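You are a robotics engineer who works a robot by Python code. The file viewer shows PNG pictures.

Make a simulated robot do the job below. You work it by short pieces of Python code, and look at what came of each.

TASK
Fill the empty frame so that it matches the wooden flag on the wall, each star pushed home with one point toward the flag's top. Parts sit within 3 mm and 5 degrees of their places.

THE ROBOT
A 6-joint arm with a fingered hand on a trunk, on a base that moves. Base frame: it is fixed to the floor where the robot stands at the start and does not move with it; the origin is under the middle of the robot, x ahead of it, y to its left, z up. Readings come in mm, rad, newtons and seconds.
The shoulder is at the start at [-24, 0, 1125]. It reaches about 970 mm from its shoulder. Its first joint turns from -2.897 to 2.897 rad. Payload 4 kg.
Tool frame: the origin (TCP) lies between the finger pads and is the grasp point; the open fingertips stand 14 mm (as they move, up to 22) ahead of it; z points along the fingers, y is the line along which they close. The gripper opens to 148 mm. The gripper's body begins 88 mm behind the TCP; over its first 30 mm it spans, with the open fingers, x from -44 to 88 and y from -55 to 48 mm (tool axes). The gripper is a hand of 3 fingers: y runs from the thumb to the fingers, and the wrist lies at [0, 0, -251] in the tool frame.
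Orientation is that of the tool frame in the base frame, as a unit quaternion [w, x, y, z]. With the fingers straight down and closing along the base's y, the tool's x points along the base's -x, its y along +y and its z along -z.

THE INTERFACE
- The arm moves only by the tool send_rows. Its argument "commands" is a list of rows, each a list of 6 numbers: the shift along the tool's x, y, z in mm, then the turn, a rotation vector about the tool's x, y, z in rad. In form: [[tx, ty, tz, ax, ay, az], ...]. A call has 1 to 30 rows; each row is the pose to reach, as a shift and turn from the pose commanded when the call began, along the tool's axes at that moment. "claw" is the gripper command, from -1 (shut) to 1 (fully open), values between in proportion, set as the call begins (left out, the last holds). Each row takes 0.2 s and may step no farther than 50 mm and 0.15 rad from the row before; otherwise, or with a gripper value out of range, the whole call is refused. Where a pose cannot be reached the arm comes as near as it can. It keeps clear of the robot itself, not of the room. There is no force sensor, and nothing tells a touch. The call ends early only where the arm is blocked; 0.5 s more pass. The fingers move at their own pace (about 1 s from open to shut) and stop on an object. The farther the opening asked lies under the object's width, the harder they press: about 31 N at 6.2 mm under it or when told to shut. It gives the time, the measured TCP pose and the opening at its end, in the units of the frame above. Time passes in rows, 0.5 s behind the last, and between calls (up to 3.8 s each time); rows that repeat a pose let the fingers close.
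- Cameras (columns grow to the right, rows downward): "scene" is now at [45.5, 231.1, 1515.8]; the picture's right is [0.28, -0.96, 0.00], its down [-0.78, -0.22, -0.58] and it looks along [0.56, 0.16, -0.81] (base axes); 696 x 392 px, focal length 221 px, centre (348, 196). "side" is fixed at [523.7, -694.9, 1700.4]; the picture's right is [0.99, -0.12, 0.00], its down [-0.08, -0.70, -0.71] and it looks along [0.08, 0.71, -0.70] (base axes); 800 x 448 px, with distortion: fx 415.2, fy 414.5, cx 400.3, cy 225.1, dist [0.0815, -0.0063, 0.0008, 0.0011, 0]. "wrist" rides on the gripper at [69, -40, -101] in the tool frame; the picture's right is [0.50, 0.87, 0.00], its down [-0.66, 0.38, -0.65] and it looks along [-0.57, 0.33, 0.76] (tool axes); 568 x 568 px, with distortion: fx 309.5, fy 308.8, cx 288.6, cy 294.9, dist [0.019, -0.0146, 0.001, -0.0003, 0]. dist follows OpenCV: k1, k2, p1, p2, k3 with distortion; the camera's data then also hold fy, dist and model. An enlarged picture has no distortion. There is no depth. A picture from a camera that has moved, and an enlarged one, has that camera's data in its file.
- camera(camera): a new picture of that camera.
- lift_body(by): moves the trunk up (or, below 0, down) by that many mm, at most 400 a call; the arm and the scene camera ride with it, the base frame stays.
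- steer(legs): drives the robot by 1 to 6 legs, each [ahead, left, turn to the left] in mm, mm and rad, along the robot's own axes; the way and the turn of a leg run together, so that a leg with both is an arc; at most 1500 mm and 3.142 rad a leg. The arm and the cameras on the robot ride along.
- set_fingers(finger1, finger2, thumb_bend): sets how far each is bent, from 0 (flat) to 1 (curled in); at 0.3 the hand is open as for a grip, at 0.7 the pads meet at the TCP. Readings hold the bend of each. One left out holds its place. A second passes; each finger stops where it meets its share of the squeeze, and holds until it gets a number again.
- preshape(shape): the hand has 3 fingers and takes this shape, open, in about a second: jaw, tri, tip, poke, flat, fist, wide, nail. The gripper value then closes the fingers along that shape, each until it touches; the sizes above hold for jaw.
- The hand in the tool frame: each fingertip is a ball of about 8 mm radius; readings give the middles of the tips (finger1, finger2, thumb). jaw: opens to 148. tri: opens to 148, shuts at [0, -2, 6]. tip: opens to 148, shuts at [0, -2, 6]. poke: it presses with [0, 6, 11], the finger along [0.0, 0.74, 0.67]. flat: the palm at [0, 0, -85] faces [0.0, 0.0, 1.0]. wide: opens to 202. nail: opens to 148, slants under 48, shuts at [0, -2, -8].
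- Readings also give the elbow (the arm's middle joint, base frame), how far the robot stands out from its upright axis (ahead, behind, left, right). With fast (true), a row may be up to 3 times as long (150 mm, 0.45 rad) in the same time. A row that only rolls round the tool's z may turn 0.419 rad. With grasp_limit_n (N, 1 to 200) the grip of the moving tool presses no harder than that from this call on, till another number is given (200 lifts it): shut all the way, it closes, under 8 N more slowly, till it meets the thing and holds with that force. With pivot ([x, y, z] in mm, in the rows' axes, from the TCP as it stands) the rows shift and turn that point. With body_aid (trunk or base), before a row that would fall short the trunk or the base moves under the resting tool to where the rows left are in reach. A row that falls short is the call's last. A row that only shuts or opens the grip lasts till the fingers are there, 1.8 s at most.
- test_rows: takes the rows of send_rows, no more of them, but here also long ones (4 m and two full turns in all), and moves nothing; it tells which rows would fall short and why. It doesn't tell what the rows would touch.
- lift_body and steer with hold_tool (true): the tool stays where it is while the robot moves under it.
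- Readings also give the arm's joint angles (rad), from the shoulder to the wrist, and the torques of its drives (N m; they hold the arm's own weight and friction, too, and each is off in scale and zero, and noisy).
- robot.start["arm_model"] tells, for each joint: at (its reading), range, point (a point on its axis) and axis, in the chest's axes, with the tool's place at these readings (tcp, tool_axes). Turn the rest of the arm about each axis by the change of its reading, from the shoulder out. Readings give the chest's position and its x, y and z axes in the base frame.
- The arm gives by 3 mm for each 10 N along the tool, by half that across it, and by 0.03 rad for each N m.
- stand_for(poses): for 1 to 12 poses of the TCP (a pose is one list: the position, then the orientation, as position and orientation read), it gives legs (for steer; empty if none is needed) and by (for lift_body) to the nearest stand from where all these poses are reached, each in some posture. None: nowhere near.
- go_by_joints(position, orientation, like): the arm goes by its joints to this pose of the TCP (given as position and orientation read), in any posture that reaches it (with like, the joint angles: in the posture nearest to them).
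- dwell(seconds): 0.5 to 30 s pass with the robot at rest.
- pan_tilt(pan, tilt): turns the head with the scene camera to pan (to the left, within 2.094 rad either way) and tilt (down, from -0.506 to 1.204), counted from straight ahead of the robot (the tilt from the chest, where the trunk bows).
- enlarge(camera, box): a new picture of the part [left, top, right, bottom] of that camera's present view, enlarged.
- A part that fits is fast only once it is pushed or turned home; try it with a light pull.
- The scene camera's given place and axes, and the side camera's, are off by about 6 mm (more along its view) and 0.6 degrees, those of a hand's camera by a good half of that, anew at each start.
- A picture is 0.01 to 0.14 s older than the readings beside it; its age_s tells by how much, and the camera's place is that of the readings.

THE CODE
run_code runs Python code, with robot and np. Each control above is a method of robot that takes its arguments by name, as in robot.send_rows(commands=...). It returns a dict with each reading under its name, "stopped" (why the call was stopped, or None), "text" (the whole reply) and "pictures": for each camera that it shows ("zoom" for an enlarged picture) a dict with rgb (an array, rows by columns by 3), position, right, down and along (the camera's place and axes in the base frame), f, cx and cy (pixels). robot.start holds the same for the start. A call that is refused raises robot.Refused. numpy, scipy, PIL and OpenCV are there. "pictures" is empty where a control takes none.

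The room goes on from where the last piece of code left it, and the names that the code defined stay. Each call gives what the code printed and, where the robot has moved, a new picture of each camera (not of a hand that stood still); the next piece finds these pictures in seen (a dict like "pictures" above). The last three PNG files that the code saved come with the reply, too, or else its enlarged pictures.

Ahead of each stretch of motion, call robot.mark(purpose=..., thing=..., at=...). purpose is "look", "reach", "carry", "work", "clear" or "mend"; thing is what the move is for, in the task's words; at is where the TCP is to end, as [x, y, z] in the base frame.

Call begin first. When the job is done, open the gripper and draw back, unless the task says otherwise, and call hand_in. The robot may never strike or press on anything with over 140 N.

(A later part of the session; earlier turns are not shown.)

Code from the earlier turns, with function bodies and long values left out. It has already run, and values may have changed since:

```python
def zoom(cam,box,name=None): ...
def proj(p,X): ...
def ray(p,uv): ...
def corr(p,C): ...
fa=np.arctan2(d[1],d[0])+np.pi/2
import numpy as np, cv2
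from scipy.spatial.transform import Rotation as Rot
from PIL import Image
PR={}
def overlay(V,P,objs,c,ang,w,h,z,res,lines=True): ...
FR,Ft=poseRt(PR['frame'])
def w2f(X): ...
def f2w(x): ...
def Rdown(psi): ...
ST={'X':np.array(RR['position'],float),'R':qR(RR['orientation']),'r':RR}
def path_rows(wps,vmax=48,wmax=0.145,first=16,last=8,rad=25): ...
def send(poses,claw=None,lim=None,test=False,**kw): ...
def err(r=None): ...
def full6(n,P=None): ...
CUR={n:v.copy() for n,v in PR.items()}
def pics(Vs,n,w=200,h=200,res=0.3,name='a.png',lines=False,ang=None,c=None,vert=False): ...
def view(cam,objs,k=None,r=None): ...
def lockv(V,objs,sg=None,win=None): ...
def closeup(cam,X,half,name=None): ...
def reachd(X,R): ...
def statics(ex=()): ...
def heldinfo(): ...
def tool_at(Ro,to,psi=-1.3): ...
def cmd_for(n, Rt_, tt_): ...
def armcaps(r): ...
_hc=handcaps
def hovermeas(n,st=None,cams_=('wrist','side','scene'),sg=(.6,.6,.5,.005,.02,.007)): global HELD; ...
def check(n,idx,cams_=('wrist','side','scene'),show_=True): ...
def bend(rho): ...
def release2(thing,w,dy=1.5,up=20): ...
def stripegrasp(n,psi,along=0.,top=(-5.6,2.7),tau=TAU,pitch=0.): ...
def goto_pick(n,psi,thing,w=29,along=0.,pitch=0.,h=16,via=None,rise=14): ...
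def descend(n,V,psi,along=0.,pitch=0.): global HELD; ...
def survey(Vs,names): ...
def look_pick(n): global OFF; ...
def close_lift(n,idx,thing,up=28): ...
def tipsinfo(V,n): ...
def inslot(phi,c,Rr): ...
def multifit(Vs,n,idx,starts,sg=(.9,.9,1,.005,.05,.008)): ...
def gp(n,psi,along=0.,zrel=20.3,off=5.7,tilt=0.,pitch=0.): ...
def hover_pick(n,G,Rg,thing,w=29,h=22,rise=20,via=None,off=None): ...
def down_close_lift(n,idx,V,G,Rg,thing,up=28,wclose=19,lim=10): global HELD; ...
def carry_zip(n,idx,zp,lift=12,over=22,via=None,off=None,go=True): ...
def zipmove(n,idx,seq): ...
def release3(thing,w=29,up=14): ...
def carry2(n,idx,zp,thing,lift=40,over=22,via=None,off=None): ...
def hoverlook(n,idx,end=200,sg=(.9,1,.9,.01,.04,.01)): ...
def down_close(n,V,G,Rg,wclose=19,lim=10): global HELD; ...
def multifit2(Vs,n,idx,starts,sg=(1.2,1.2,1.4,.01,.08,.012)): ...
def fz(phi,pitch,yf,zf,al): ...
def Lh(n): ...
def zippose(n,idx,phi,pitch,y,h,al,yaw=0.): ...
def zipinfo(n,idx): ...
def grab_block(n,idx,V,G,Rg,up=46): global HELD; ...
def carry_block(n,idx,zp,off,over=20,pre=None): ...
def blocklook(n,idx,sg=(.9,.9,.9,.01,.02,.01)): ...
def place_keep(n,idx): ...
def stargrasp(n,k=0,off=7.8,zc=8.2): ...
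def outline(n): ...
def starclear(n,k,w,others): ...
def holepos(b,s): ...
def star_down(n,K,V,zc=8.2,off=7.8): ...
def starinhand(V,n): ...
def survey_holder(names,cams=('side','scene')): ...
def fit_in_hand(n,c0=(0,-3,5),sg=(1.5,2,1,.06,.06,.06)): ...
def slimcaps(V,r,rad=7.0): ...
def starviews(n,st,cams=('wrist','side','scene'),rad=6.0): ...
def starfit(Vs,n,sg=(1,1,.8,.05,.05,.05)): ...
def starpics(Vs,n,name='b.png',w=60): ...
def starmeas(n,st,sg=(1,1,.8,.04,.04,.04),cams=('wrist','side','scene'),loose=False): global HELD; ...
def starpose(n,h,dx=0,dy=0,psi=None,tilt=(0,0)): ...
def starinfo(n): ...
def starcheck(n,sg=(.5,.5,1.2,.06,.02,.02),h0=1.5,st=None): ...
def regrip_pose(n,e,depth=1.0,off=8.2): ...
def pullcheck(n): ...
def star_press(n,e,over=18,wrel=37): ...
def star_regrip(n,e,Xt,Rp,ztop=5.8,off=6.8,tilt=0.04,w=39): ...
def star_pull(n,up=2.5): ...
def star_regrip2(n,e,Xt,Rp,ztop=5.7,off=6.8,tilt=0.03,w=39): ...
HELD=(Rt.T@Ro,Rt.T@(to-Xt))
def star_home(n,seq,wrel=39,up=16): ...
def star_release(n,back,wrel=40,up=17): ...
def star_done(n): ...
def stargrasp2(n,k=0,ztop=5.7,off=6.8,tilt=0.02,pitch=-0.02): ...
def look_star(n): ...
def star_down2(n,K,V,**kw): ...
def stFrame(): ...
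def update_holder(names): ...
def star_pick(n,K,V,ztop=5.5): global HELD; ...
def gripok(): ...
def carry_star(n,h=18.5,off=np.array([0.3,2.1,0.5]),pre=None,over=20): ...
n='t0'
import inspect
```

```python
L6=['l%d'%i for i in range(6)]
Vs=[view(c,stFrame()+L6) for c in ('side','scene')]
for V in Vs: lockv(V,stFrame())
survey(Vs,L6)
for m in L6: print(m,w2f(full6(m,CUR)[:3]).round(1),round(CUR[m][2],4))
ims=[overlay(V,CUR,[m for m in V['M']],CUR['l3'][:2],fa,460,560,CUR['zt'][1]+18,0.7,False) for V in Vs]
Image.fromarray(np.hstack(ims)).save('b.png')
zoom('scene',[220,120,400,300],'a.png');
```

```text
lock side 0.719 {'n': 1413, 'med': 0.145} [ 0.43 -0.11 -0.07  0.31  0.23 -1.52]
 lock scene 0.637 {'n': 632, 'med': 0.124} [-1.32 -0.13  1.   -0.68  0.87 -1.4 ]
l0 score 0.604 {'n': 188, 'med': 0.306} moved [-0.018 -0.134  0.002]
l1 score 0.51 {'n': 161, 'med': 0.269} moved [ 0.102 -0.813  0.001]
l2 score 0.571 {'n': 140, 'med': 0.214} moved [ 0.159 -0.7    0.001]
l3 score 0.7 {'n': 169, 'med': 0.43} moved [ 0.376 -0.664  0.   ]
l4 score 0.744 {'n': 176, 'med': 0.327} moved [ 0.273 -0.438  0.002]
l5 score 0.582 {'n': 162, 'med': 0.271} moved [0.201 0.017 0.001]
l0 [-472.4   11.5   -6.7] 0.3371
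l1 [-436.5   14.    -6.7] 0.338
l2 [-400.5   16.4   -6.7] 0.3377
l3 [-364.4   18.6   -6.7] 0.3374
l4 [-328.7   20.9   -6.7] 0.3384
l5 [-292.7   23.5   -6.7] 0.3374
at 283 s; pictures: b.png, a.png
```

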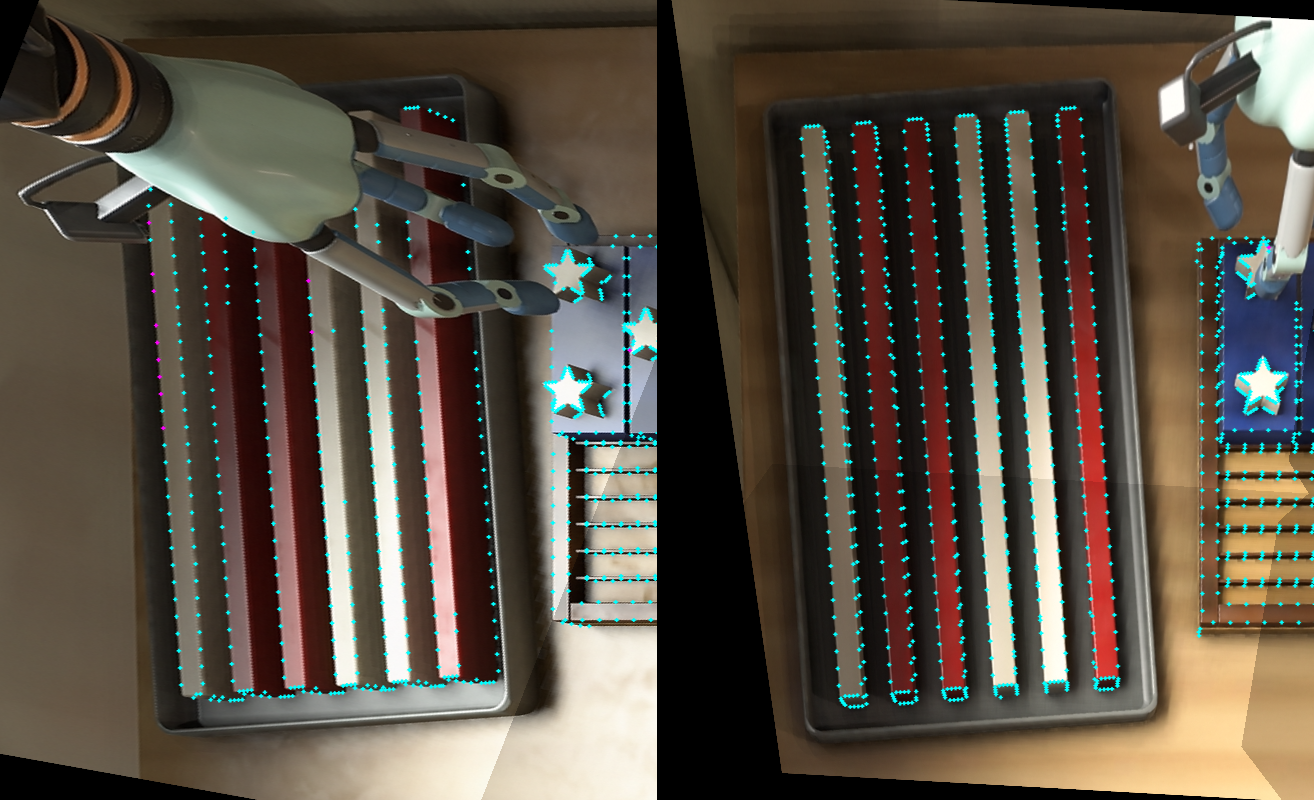

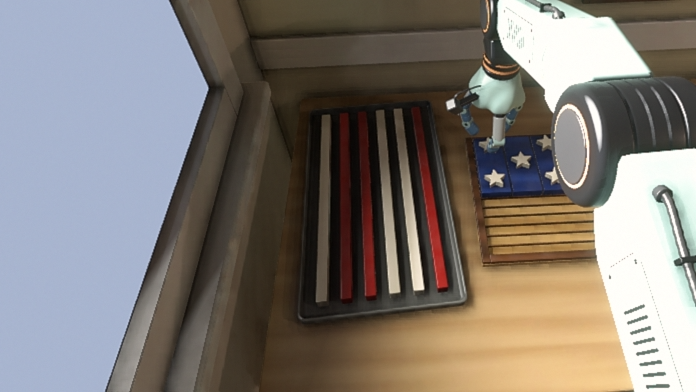

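```python
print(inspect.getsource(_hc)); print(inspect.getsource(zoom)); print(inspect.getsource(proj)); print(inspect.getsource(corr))
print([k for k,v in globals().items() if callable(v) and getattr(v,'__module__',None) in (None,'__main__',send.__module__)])
closeup('side',f2w([-400,-190,0]),34,'a.png')
closeup('side',f2w([-560,0,200]),80,'b.png')
closeup('scene',f2w([-480,-190,0]),25,'c.png');
```

```text
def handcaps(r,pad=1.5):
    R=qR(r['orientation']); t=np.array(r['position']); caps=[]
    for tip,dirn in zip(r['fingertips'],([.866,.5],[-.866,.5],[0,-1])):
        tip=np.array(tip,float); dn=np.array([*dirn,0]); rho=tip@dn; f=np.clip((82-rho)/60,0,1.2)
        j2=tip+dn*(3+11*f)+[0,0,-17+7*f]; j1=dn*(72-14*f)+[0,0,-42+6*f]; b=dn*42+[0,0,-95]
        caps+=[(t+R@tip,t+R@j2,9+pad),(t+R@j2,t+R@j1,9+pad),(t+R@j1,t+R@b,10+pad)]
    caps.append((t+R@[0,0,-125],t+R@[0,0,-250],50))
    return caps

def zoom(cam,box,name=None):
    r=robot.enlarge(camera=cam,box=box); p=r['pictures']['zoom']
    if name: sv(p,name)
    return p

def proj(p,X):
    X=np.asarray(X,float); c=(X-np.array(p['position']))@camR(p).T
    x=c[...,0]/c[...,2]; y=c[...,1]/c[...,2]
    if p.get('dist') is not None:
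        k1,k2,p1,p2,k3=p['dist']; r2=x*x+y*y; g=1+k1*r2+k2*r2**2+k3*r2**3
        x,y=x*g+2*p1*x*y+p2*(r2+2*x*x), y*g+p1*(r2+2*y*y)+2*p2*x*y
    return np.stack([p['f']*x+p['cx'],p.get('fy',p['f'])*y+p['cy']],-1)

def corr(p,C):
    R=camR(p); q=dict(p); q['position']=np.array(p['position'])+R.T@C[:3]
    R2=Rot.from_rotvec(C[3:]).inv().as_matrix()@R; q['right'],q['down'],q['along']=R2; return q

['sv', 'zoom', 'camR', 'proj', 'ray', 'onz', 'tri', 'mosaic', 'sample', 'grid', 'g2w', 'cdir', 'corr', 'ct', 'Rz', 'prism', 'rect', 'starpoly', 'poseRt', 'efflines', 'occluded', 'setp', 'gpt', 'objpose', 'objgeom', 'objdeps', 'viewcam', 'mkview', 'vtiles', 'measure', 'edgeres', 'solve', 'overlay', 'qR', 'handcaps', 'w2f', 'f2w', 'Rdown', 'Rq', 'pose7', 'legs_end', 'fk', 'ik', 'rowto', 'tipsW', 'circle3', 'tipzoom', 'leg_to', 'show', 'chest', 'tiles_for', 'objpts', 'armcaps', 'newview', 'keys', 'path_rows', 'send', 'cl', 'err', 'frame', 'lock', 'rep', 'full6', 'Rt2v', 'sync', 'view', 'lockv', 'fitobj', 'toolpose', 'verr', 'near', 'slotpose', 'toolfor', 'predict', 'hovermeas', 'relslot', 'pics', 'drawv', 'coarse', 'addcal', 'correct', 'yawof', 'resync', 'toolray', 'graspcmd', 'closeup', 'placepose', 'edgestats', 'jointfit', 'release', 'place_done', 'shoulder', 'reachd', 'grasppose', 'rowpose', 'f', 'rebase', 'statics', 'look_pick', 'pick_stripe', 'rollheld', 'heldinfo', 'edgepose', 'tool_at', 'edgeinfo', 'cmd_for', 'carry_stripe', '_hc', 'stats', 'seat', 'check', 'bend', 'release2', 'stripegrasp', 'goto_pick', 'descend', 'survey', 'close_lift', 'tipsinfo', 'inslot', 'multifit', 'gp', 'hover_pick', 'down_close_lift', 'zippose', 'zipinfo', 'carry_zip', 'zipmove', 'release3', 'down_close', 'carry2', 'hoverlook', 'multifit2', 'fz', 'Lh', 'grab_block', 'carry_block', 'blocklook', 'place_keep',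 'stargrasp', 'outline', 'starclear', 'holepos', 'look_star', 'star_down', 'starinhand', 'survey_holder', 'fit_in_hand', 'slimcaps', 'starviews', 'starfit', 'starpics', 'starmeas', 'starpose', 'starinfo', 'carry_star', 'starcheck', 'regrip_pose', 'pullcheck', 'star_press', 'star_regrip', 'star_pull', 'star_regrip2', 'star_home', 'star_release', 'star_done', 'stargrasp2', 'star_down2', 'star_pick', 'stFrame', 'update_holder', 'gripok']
at 283 s; pictures: a.png, b.png, c.png
```

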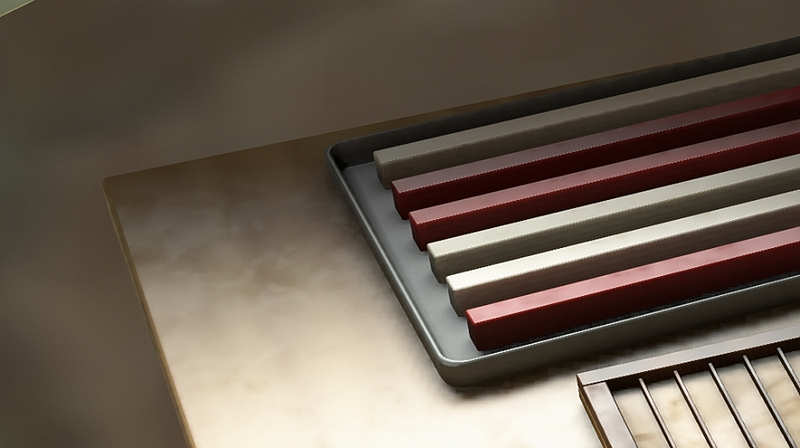

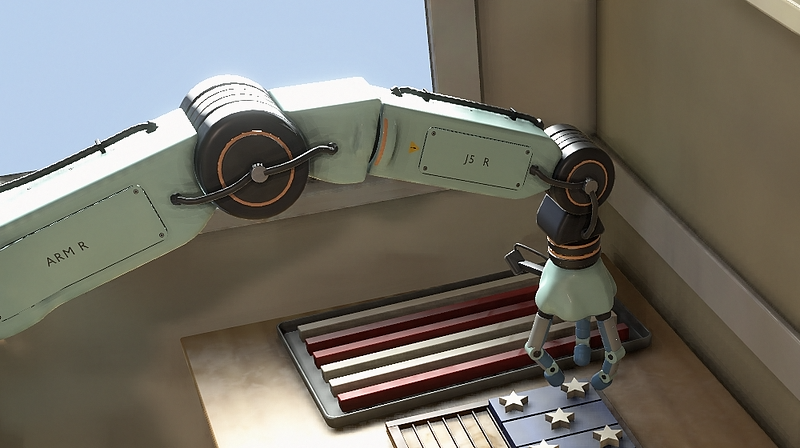

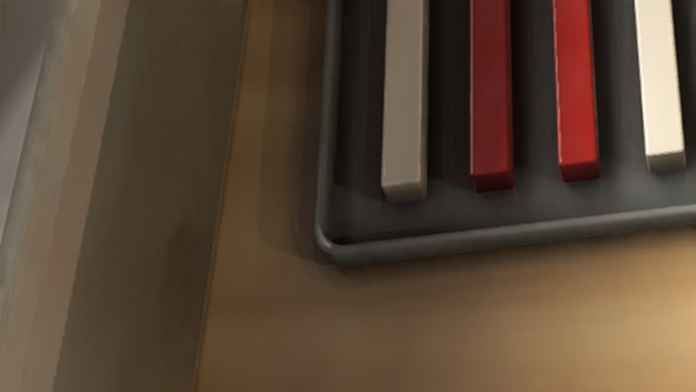

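```python
pa=corr(closeup('side',f2w([-560,0,200]),80),PR['c_side'])
pb=corr(zoom('scene',[220,120,400,300]),PR['c_scene'])
def lineplane(p,a,b):
    ra=ray(p,a); rb=ray(p,b)
    ra=ra[1] if isinstance(ra,tuple) else ra; rb=rb[1] if isinstance(rb,tuple) else rb
    nn=np.cross(ra,rb); return nn/np.linalg.norm(nn),np.array(p['position'])
def inter(A,B,y):
    M=np.array([A[0],B[0],FR[:,1]]); return w2f(np.linalg.solve(M,[A[0]@A[1],B[0]@B[1],FR[:,1]@Ft+y])).round(1)
B=lineplane(pb,(270,100),(228,390))
for nm,A in (('low',lineplane(pa,(215,258),(470,203))),('top',lineplane(pa,(215,232),(330,207)))):
    print(nm,[inter(A,B,y) for y in (-200,0,100)])
pc=corr(closeup('side',f2w([-400,-190,0]),34),PR['c_side']); pd=corr(closeup('scene',f2w([-480,-190,0]),25),PR['c_scene'])
A=lineplane(pc,(345,141),(790,41)); B=lineplane(pd,(320,230),(332,10)); print('rim',[inter(A,B,y) for y in (-200,-100,0)])
```

```text
low [array([-548., -200.,   89.]), array([-559.3,    0. ,   91.5]), array([-565. ,  100. ,   92.8])]
top [array([-532.7, -200. ,  131.3]), array([-543.3,    0. ,  135.8]), array([-548.6,  100. ,  138.1])]
rim [array([-490.8, -200. ,    8.4]), array([-497.6, -100. ,    7.8]), array([-504.3,   -0. ,    7.3])]
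at 283 s; pictures: 3085_zoom.png, 3087_zoom.png, 3089_zoom.png
```

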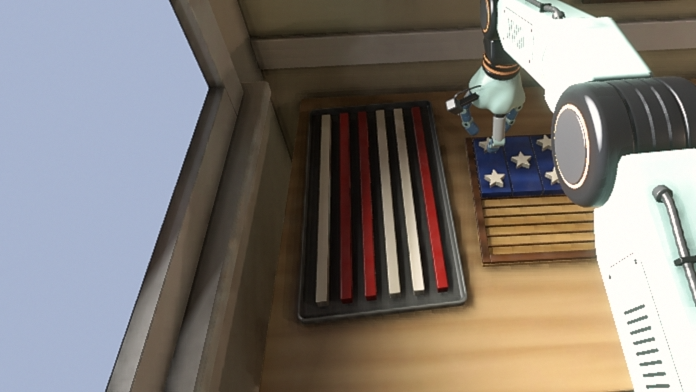

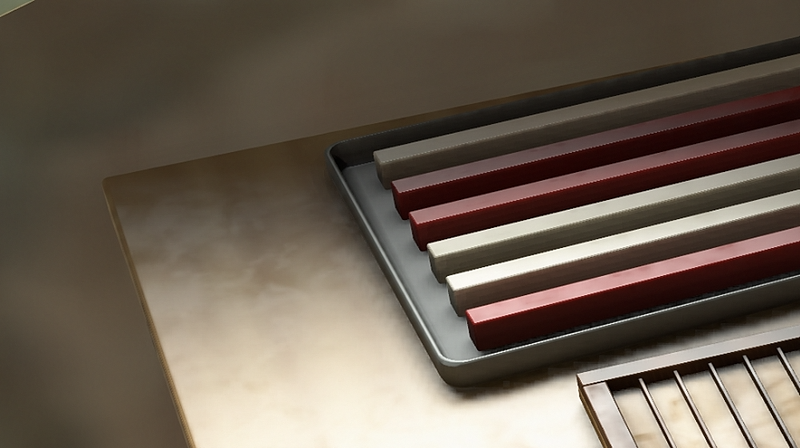

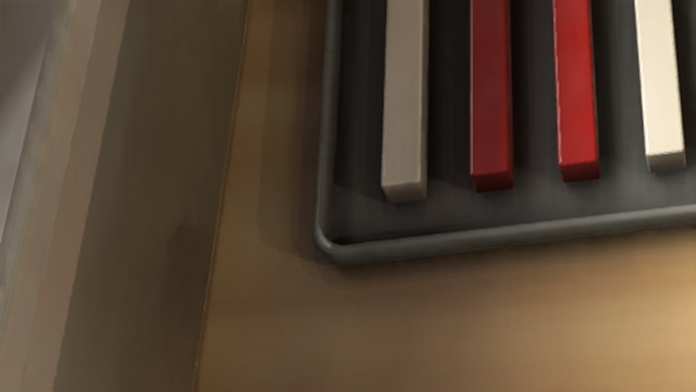

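```python
n='l0'; idx=8; GA=dict(psi=-2.805,along=0.,zrel=19.9)
G,Rg=gp(n,**GA); print(w2f(G).round(1),reachd(G,Rg))
X0=ST['X'].copy(); mid=X0+(G-X0)*0.72; mid[2]=X0[2]+2
ok=hover_pick(n,G,Rg,'long white stripe',w=29,rise=12,h=22,off=np.array([0.3,2.0,0]),via=[(mid,Rdown(-1.2985-1.507*0.86))])
if ok:
    mu=CUR[n].copy()
    V=look_pick(n); pics([V],n,200,440,0.4,'b.png')
```

```text
[-466.7   11.9   13.2] 707.6245658360768
15 every row is in reach 706 lowest [895, 898, 897, 896, 896, 895, 894, 893, 892, 891, 891, 895, 887, 878, 873]
t 286.6 pos [484.5, 806.7, 885.9] err [ 2.16  0.84 -0.81] [ 2.6 -3.6  0.5] w 28.6 tips [[19.6, 11.1, 6.3], [-18.3, 10.4, 5.7], [0.3, -21.8, 6.7]] chest 1129.3
 lock wrist 0.524 {'n': 298, 'med': 0.069} [-1.9  -0.32 -1.42 -0.56  0.45 -1.08]
 part score 0.588 moved [ 0.01 -0.13  1.79]
 tool seen-cmd [ 0.21  3.88 -0.79] [1.5 0.5 0.5]
at 287 s; pictures: scene, wrist, side, b.png
```

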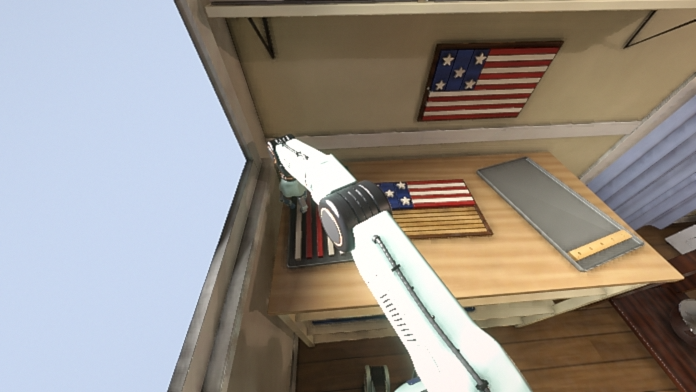

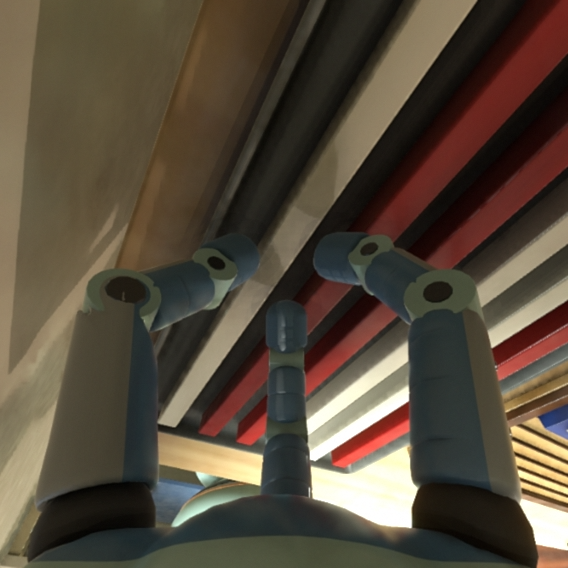

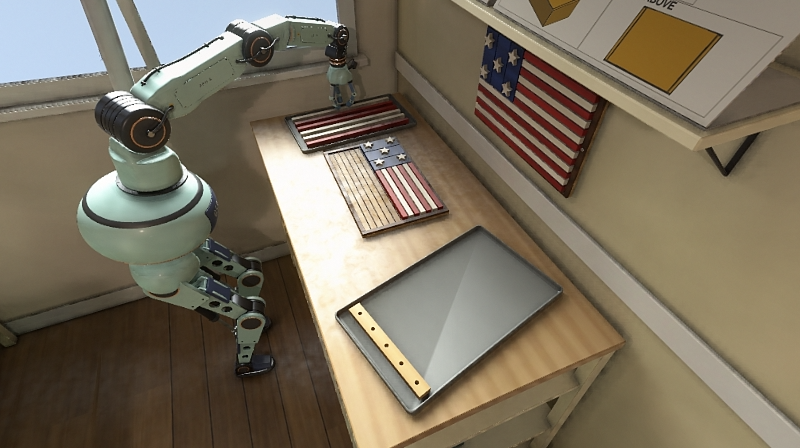

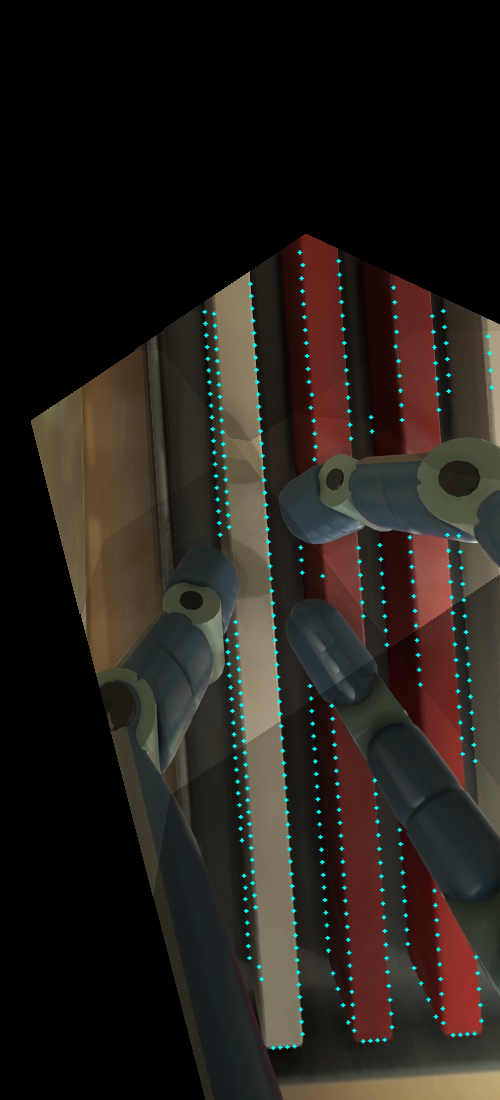

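```python
ok=down_close(n,V,*gp(n,**GA)); print(ok)
Vs=hovermeas(n,statics([n]),sg=(1,1.3,1.2,.006,.09,.004)); heldinfo(); tipsinfo(Vs[0],n); pics(Vs,n,120,440,0.45,'b.png')
```

```text
t 287.5 pos [482.3, 805.2, 865.2] err [-0.14  1.34 -0.3 ] [ 3.5 -3.3 -1. ] w 28.6 tips [[19.6, 11.1, 6.3], [-18.3, 10.4, 5.7], [0.3, -21.8, 6.7]] chest 1129.3
t 288.7 pos [482.4, 805.3, 865.0] err [-0.04  1.44 -0.5 ] [ 3.5 -3.3 -1. ] w 22.1 tips [[7.6, 7.9, 3.8], [-8.0, 8.6, 2.7], [0.3, -19.2, 5.8]] chest 1129.3
 in hand: roll -0.060 pitch 0.000 yaw -0.000 top centre [ 0.3 -5.8  0.4]
 gap 27.4
True
 lock wrist 0.576 {'n': 303, 'med': 0.068} [-2.43 -0.91 -0.46 -0.13  1.74 -0.66]
 lock side 0.657 {'n': 1286, 'med': 0.169} [ 0.26 -0.43  0.28  0.06  0.36 -1.63]
 lock scene 0.497 {'n': 789, 'med': 0.083} [ 0.27  0.06  1.24 -0.43 -1.02 -1.19]
 fit l0 0.535 0.101 [167, 67, 60] moved [  1.15  -0.01   0.32  -5.33 -17.02  -3.03] sd [0.1  0.09 0.11 0.51 7.58 0.68]
 joint 0.111 sd [0.11 0.13 0.12 0.72 7.71 0.73] [0.08, 0.09, 0.23]
 tool seen-cmd [-0.73  2.84 -0.91] [ 2.1 -0.5 -0.5]
 in hand: roll -0.076 pitch -0.003 yaw 0.005 top centre [ 1.2 -5.6  0.3]
 tips from the top centre (along, toward fingers, up): [array([-6.4, 13.2, -4.6]), array([ 9.2, 14.1, -3.5]), array([  1. , -13.9,  -4.5])]
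at 289 s; pictures: scene, wrist, side, b.png
```

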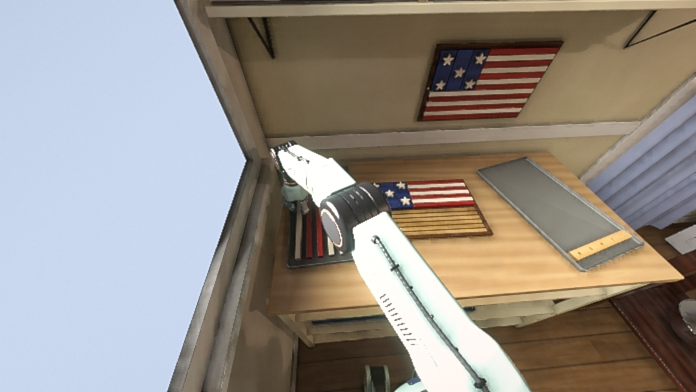

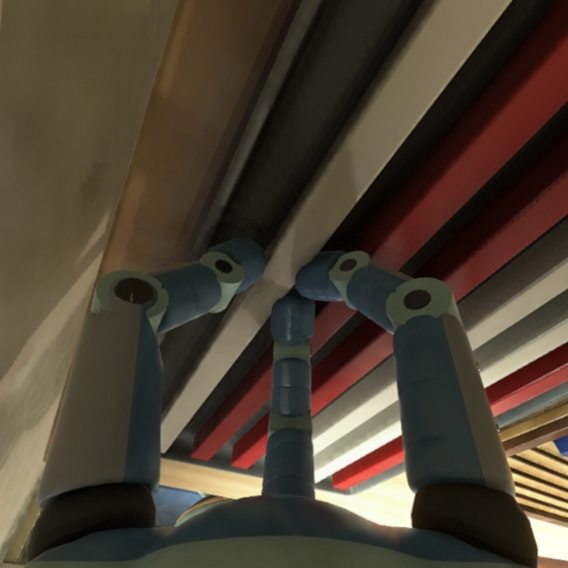

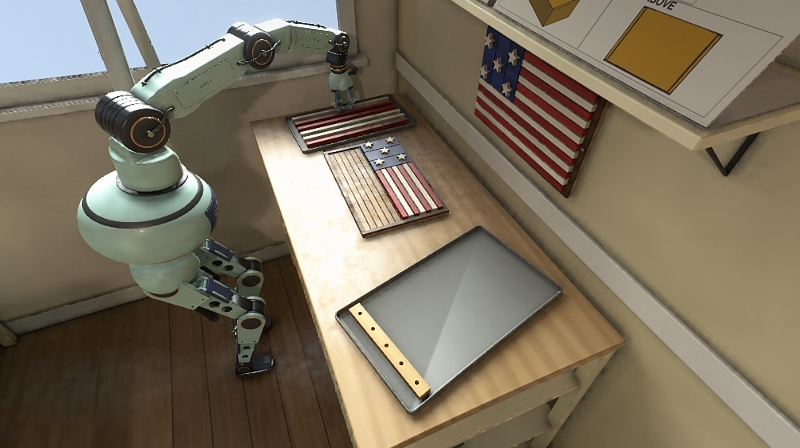

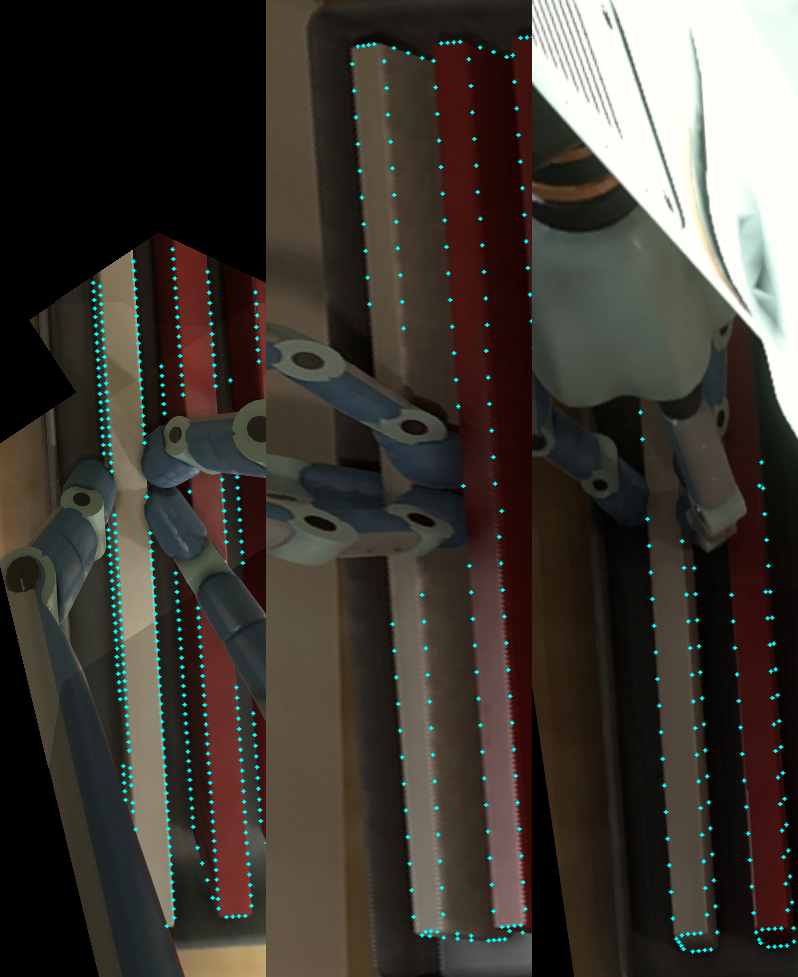

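```python
def sweep(ps_):
    s=np.linspace(-200,200,81); P=np.array([[a,b,0] for a in s for b in(-8,8)]); lo=[];xl=[]
    full=[(ST['X'],ST['R'])]+ps_
    for (Xa,Ra),(Xb,Rb) in zip(full[:-1],full[1:]):
        m=99;x=0
        for u in (0.33,0.66,1):
            X=Xa+(Xb-Xa)*u; R=Ra@Rot.from_rotvec(Rot.from_matrix(Ra.T@Rb).as_rotvec()*u).as_matrix()
            Q=w2f(X+(HELD[1]+P@HELD[0].T)@R.T); h=np.where(Q[:,0]<-250,11.5,7.5)
            h=np.where((abs(Q[:,0])<202)&(Q[:,1]>YF[0])&(Q[:,1]<125),18,h); h=np.where((Q[:,0]>-200)&(Q[:,0]<-40)&(Q[:,1]>-3)&(Q[:,1]<120),28,h)
            m=min(m,(Q[:,2]-h).min()); x=min(x,Q[:,0].min())
        lo.append(round(m)); xl.append(round(x))
    print(' clear',lo,'leftmost',min(xl)); return lo
YF=[-8]
def carry_long(n,idx,zp,thing,lift=60,over=24,off=None,go=True):
    off=np.array([0.3,2.,0]) if off is None else off; YF[0]=(8-idx)*19-8
    X1,R1=tool_at(*zippose(n,idx,*zp)); X1=X1-off; X0=ST['X'].copy(); d=(X1-X0)*[1,1,0]; d/=np.linalg.norm(d)
    ps_=path_rows([(X0+[0,0,lift*.6],None),(X0+d*14+[0,0,lift],None),(X1+[0,0,over],R1),(X1,None)],first=7,last=5,vmax=40,wmax=0.115,rad=14)
    t=send(ps_,test=True).split('\n')[0]; print(len(ps_),t,round(reachd(X1,R1))); sweep(ps_)
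    if go and t.startswith('every'):
        robot.mark(purpose='carry',thing=thing,at=(X1-[0,0,zp[3]]).tolist()); send(ps_); err(); return True
carry_long(n,idx,(0.06,0.055,-0.5,12,-2.5),'long white stripe',go=False)
```

```text
20 every row is in reach 602
 clear [-15, -6, 10, 31, 41, 40, 39, 39, 39, 39, 23, 23, 22, 22, 22, 22, 24, 18, 9, 4] leftmost -487
at 289 s; pictures: scene, wrist, side
```

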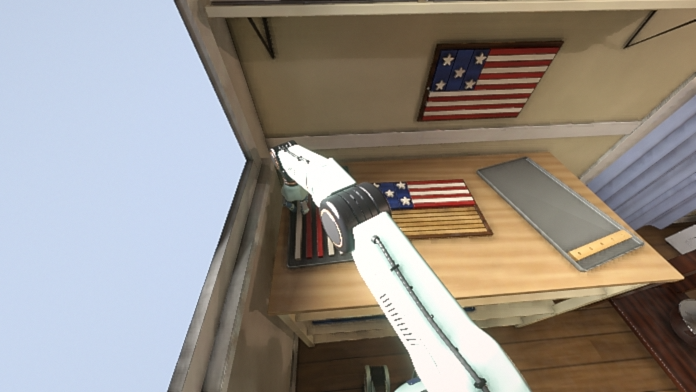

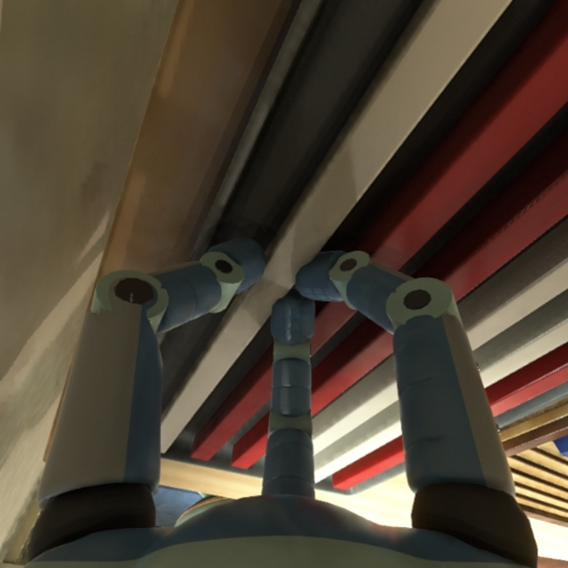

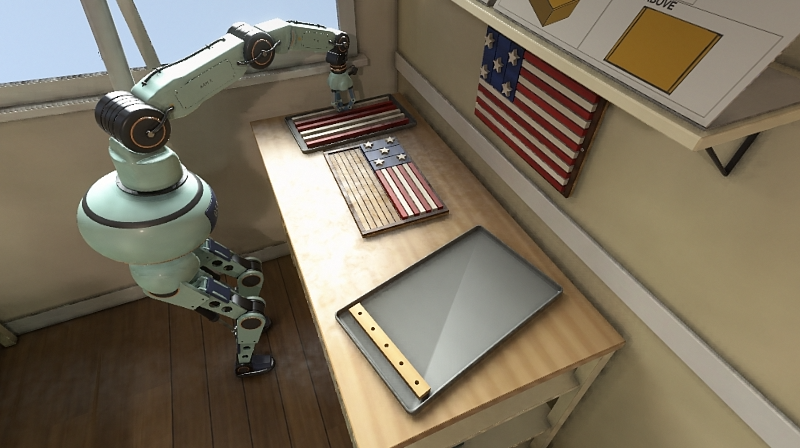

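```python
if carry_long(n,idx,(0.06,0.055,-1.5,13,-2.5),'long white stripe'):
    Vs=hoverlook(n,idx,sg=(1.2,1.2,1.2,.008,.04,.012))
```

```text
20 every row is in reach 601
 clear [-15, -6, 10, 31, 41, 40, 39, 39, 40, 39, 24, 23, 23, 23, 23, 23, 26, 19, 10, 5] leftmost -487
t 293.0 pos [581.9, 348.8, 893.4] err [ 0.72 -0.08 -0.18] [-1.4  2.3  0.3] w 22.3 tips [[8.2, 8.0, 1.8], [-7.8, 8.2, 1.9], [0.3, -19.2, 5.8]] chest 1129.3
 lock wrist 0.556 {'n': 842, 'med': 0.123} [-0.99 -2.02 -1.58 -3.85 -0.61 -0.56]
 lock side 0.63 {'n': 991, 'med': 0.174} [ 0.31 -0.07 -0.02  0.26  0.35 -1.09]
 lock scene 0.663 {'n': 1143, 'med': 0.112} [-1.08  0.14  1.25 -0.41  0.57 -1.51]
 fit l0 0.677 0.094 [150, 94, 88] moved [  0.02   0.54   0.23   5.58 -12.24   0.89] sd [0.07 0.09 0.11 0.4  5.96 0.59]
 joint 0.132 sd [0.08 0.1  0.11 0.41 6.   0.6 ] [0.07, 0.15, 0.15]
 tool seen-cmd [1.28 1.04 0.12] [-1.6  0.4  0.8]
 roll 0.072 pitch 0.053; bottom centre line: -end [-1.22 -2.   34.83] mid [-1.5  -0.65 24.31] +end [-1.78  0.71 13.8 ]
 in hand: roll -0.089 pitch -0.002 yaw -0.001 top centre [ 1.8 -5.7  0.1]
 tips from the top centre (along, toward fingers, up): [array([-6.4, 13.5, -2.9]), array([ 9.6, 13.7, -3. ]), array([  1.5, -14. ,  -4.5])]
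at 293 s; pictures: scene, wrist, side, b.png, a.png
```

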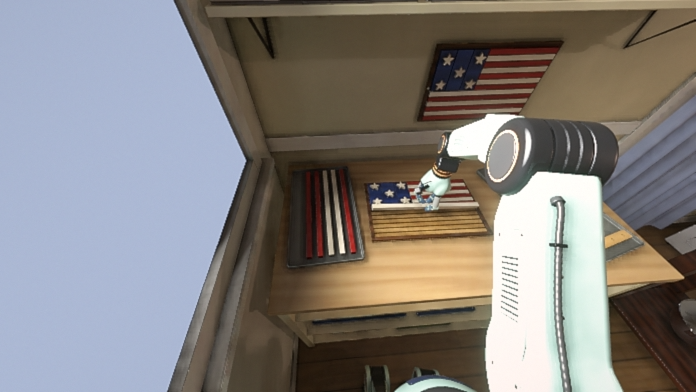

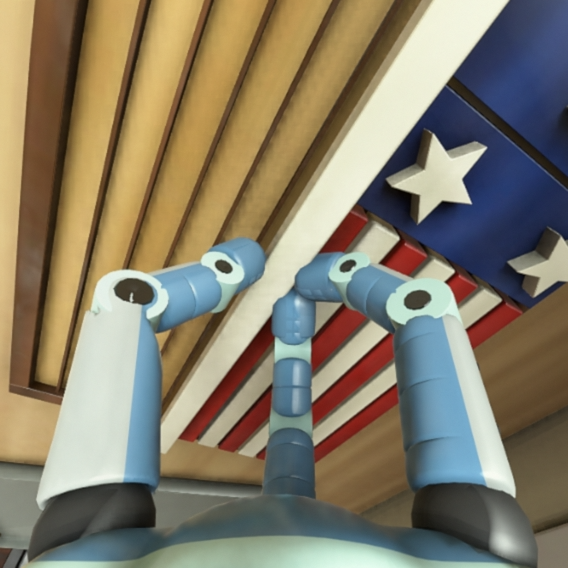

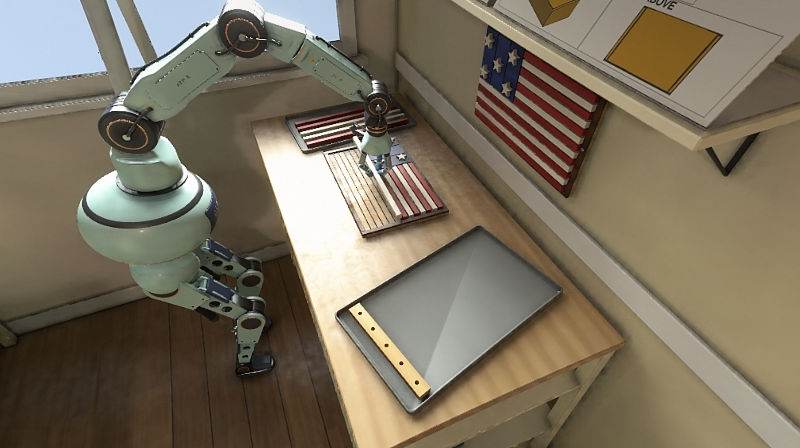

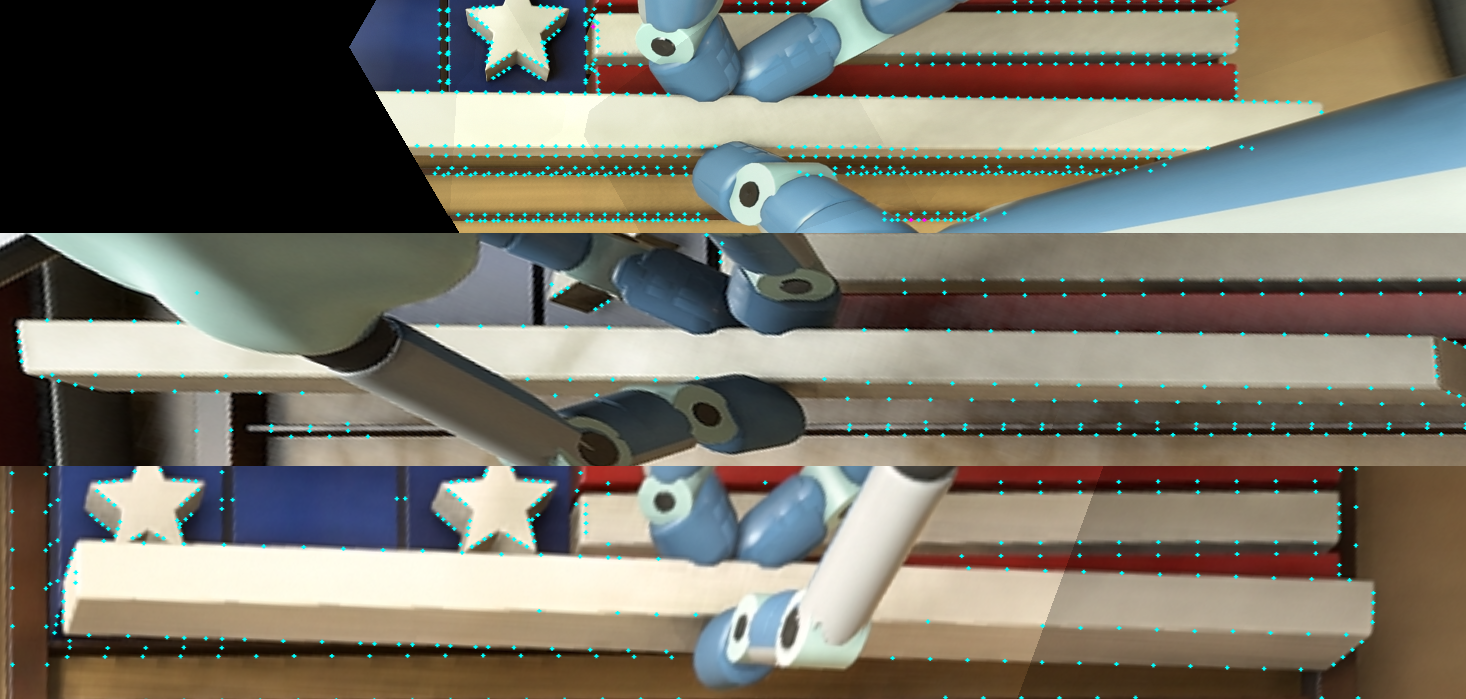

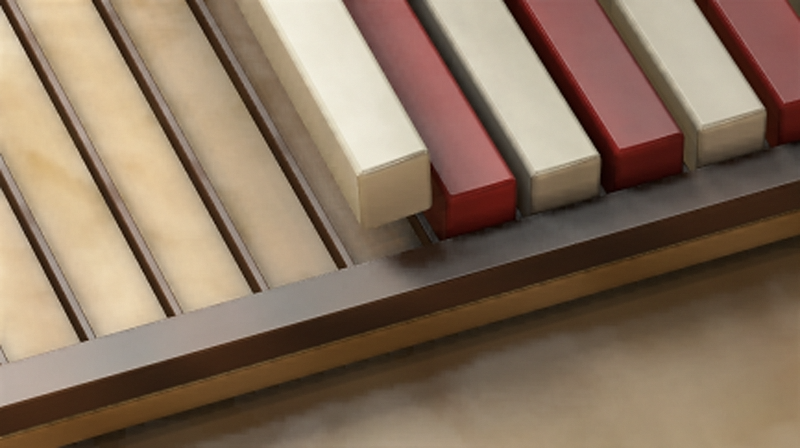

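```python
robot.mark(purpose='carry',thing='long white stripe',at=(cmd_for(n,*zippose(n,idx,0.05,0.056,0,0.2,0.))[0]).tolist())
zipmove(n,idx,[(0.055,0.056,0,9.5,-2.2),(0.05,0.056,0,6.3,-2.)])
Vs=hoverlook(n,idx)
```

```text
t 293.7 pos [583.4, 349.7, 887.7] err [1.27 0.43 1.02] [-1.6  0.3 -3.6] w 22.3 tips [[8.2, 8.0, 1.8], [-7.8, 8.2, 1.9], [0.3, -19.2, 5.8]] chest 1129.3
 lock wrist 0.583 {'n': 854, 'med': 0.121} [ 0.48 -0.86 -2.3  -3.29 -0.11 -0.55]
 lock side 0.639 {'n': 1005, 'med': 0.178} [ 0.31 -0.09  0.    0.25  0.35 -1.12]
 lock scene 0.676 {'n': 1144, 'med': 0.112} [-1.22  0.12  1.46 -0.36  0.74 -1.52]
 fit l0 0.68 0.114 [154, 96, 89] moved [ 0.08 -0.18 -0.1  -0.03 -0.4  -0.2 ] sd [0.07 0.1  0.11 0.4  6.   0.62]
 joint 0.133 sd [0.08 0.1  0.11 0.42 6.06 0.63] [0.09, 0.16, 0.18]
 tool seen-cmd [1.18 1.51 0.5 ] [-2.5 -4.3 -2.7]
 roll 0.055 pitch 0.054; bottom centre line: -end [-1.67  0.81 28.5 ] mid [-1.96  0.15 17.74] +end [-2.26 -0.51  6.98]
 in hand: roll -0.089 pitch -0.002 yaw -0.001 top centre [ 1.6 -5.6  0.3]
 tips from the top centre (along, toward fingers, up): [array([-6.6, 13.5, -2.8]), array([ 9.4, 13.6, -2.8]), array([  1.3, -14. ,  -4.3])]
at 294 s; pictures: scene, wrist, side, b.png, a.png
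```

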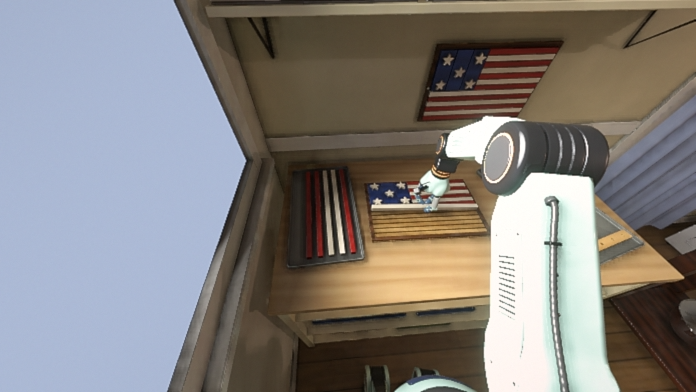

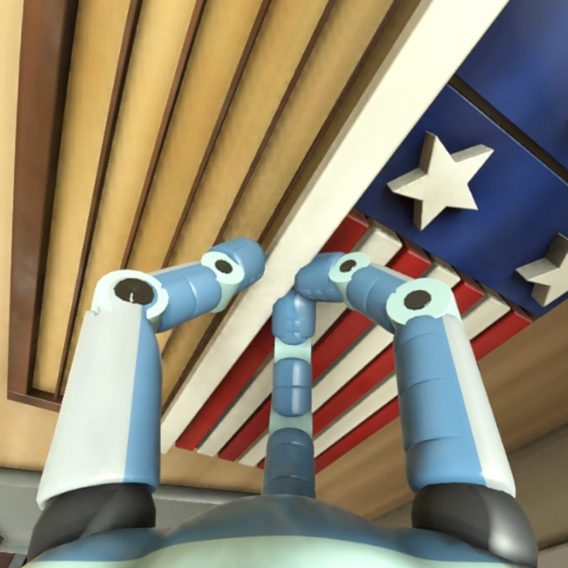

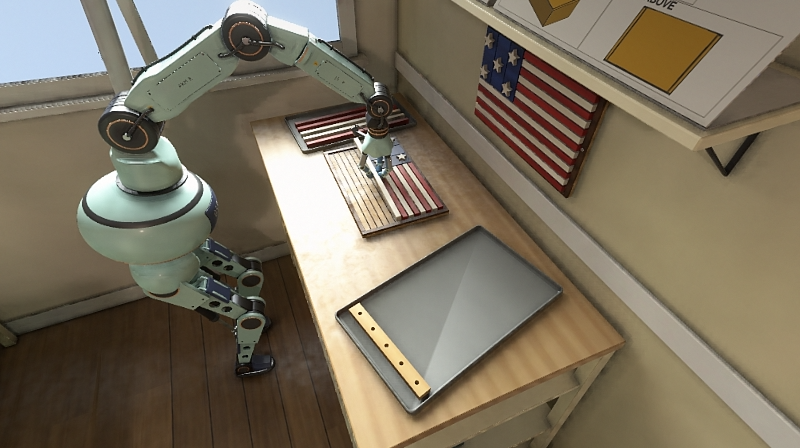

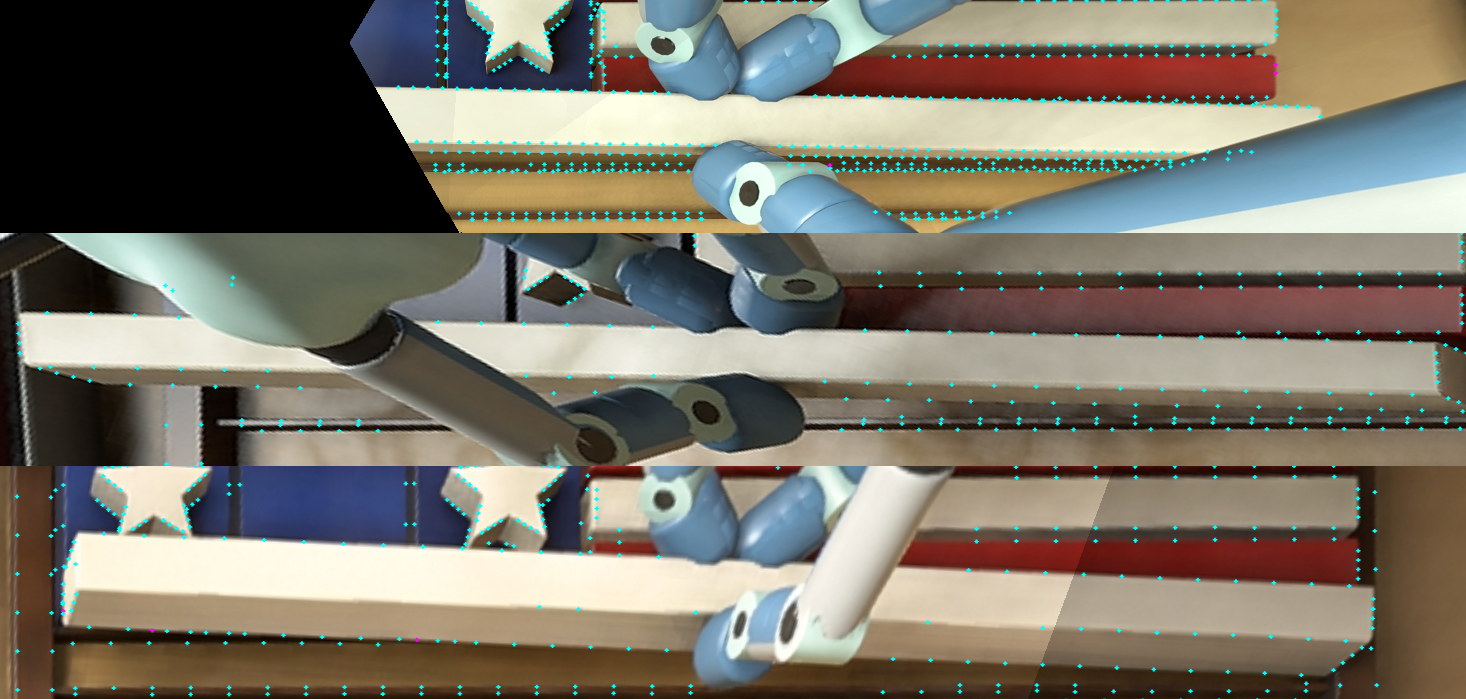

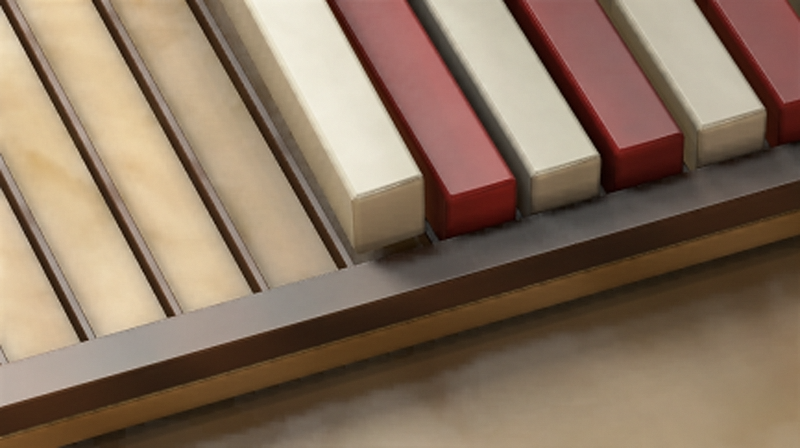

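```python
zipmove(n,idx,[(0.05,0.056,0.1,4.,-1.9,-0.001),(0.05,0.056,0.1,1.5,-1.5,-0.001),(0.05,0.056,0.05,0.,-0.8,-0.001),(0.05,0.056,0,0.,0.3,-0.001)])
Vs=hoverlook(n,idx)
```

```text
t 294.8 pos [583.0, 347.3, 880.2] err [0.03 0.51 0.08] [-4.5  1.6  4. ] w 22.3 tips [[8.2, 8.0, 1.8], [-7.2, 8.4, 2.1], [0.3, -19.2, 5.8]] chest 1129.3
 lock wrist 0.58 {'n': 887, 'med': 0.131} [ 0.6  -1.77 -1.26 -3.82  1.18 -1.21]
 lock side 0.652 {'n': 1007, 'med': 0.182} [ 0.32 -0.09  0.    0.25  0.36 -1.16]
 lock scene 0.684 {'n': 1152, 'med': 0.115} [-1.27  0.32  1.5  -0.19  0.92 -1.47]
 fit l0 0.691 0.108 [156, 85, 88] moved [-0.02  0.18 -0.1  -3.48 -0.21  5.59] sd [0.08 0.1  0.12 0.4  6.08 0.68]
 joint 0.137 sd [0.08 0.1  0.12 0.42 6.13 0.69] [0.08, 0.19, 0.14]
 tool seen-cmd [ 0.58  2.03 -0.11] [-5.3 -2.   3.4]
 roll 0.047 pitch 0.048; bottom centre line: -end [ 0.1  -0.56 20.16] mid [-0.14 -0.26 10.46] +end [-0.37  0.04  0.77]
 in hand: roll -0.089 pitch 0.003 yaw 0.003 top centre [ 1.8 -5.6  0.4]
 tips from the top centre (along, toward fingers, up): [array([-6.4, 13.4, -2.6]), array([ 9. , 13.8, -3. ]), array([  1.5, -14. ,  -4.2])]
at 295 s; pictures: scene, wrist, side, b.png, a.png
```

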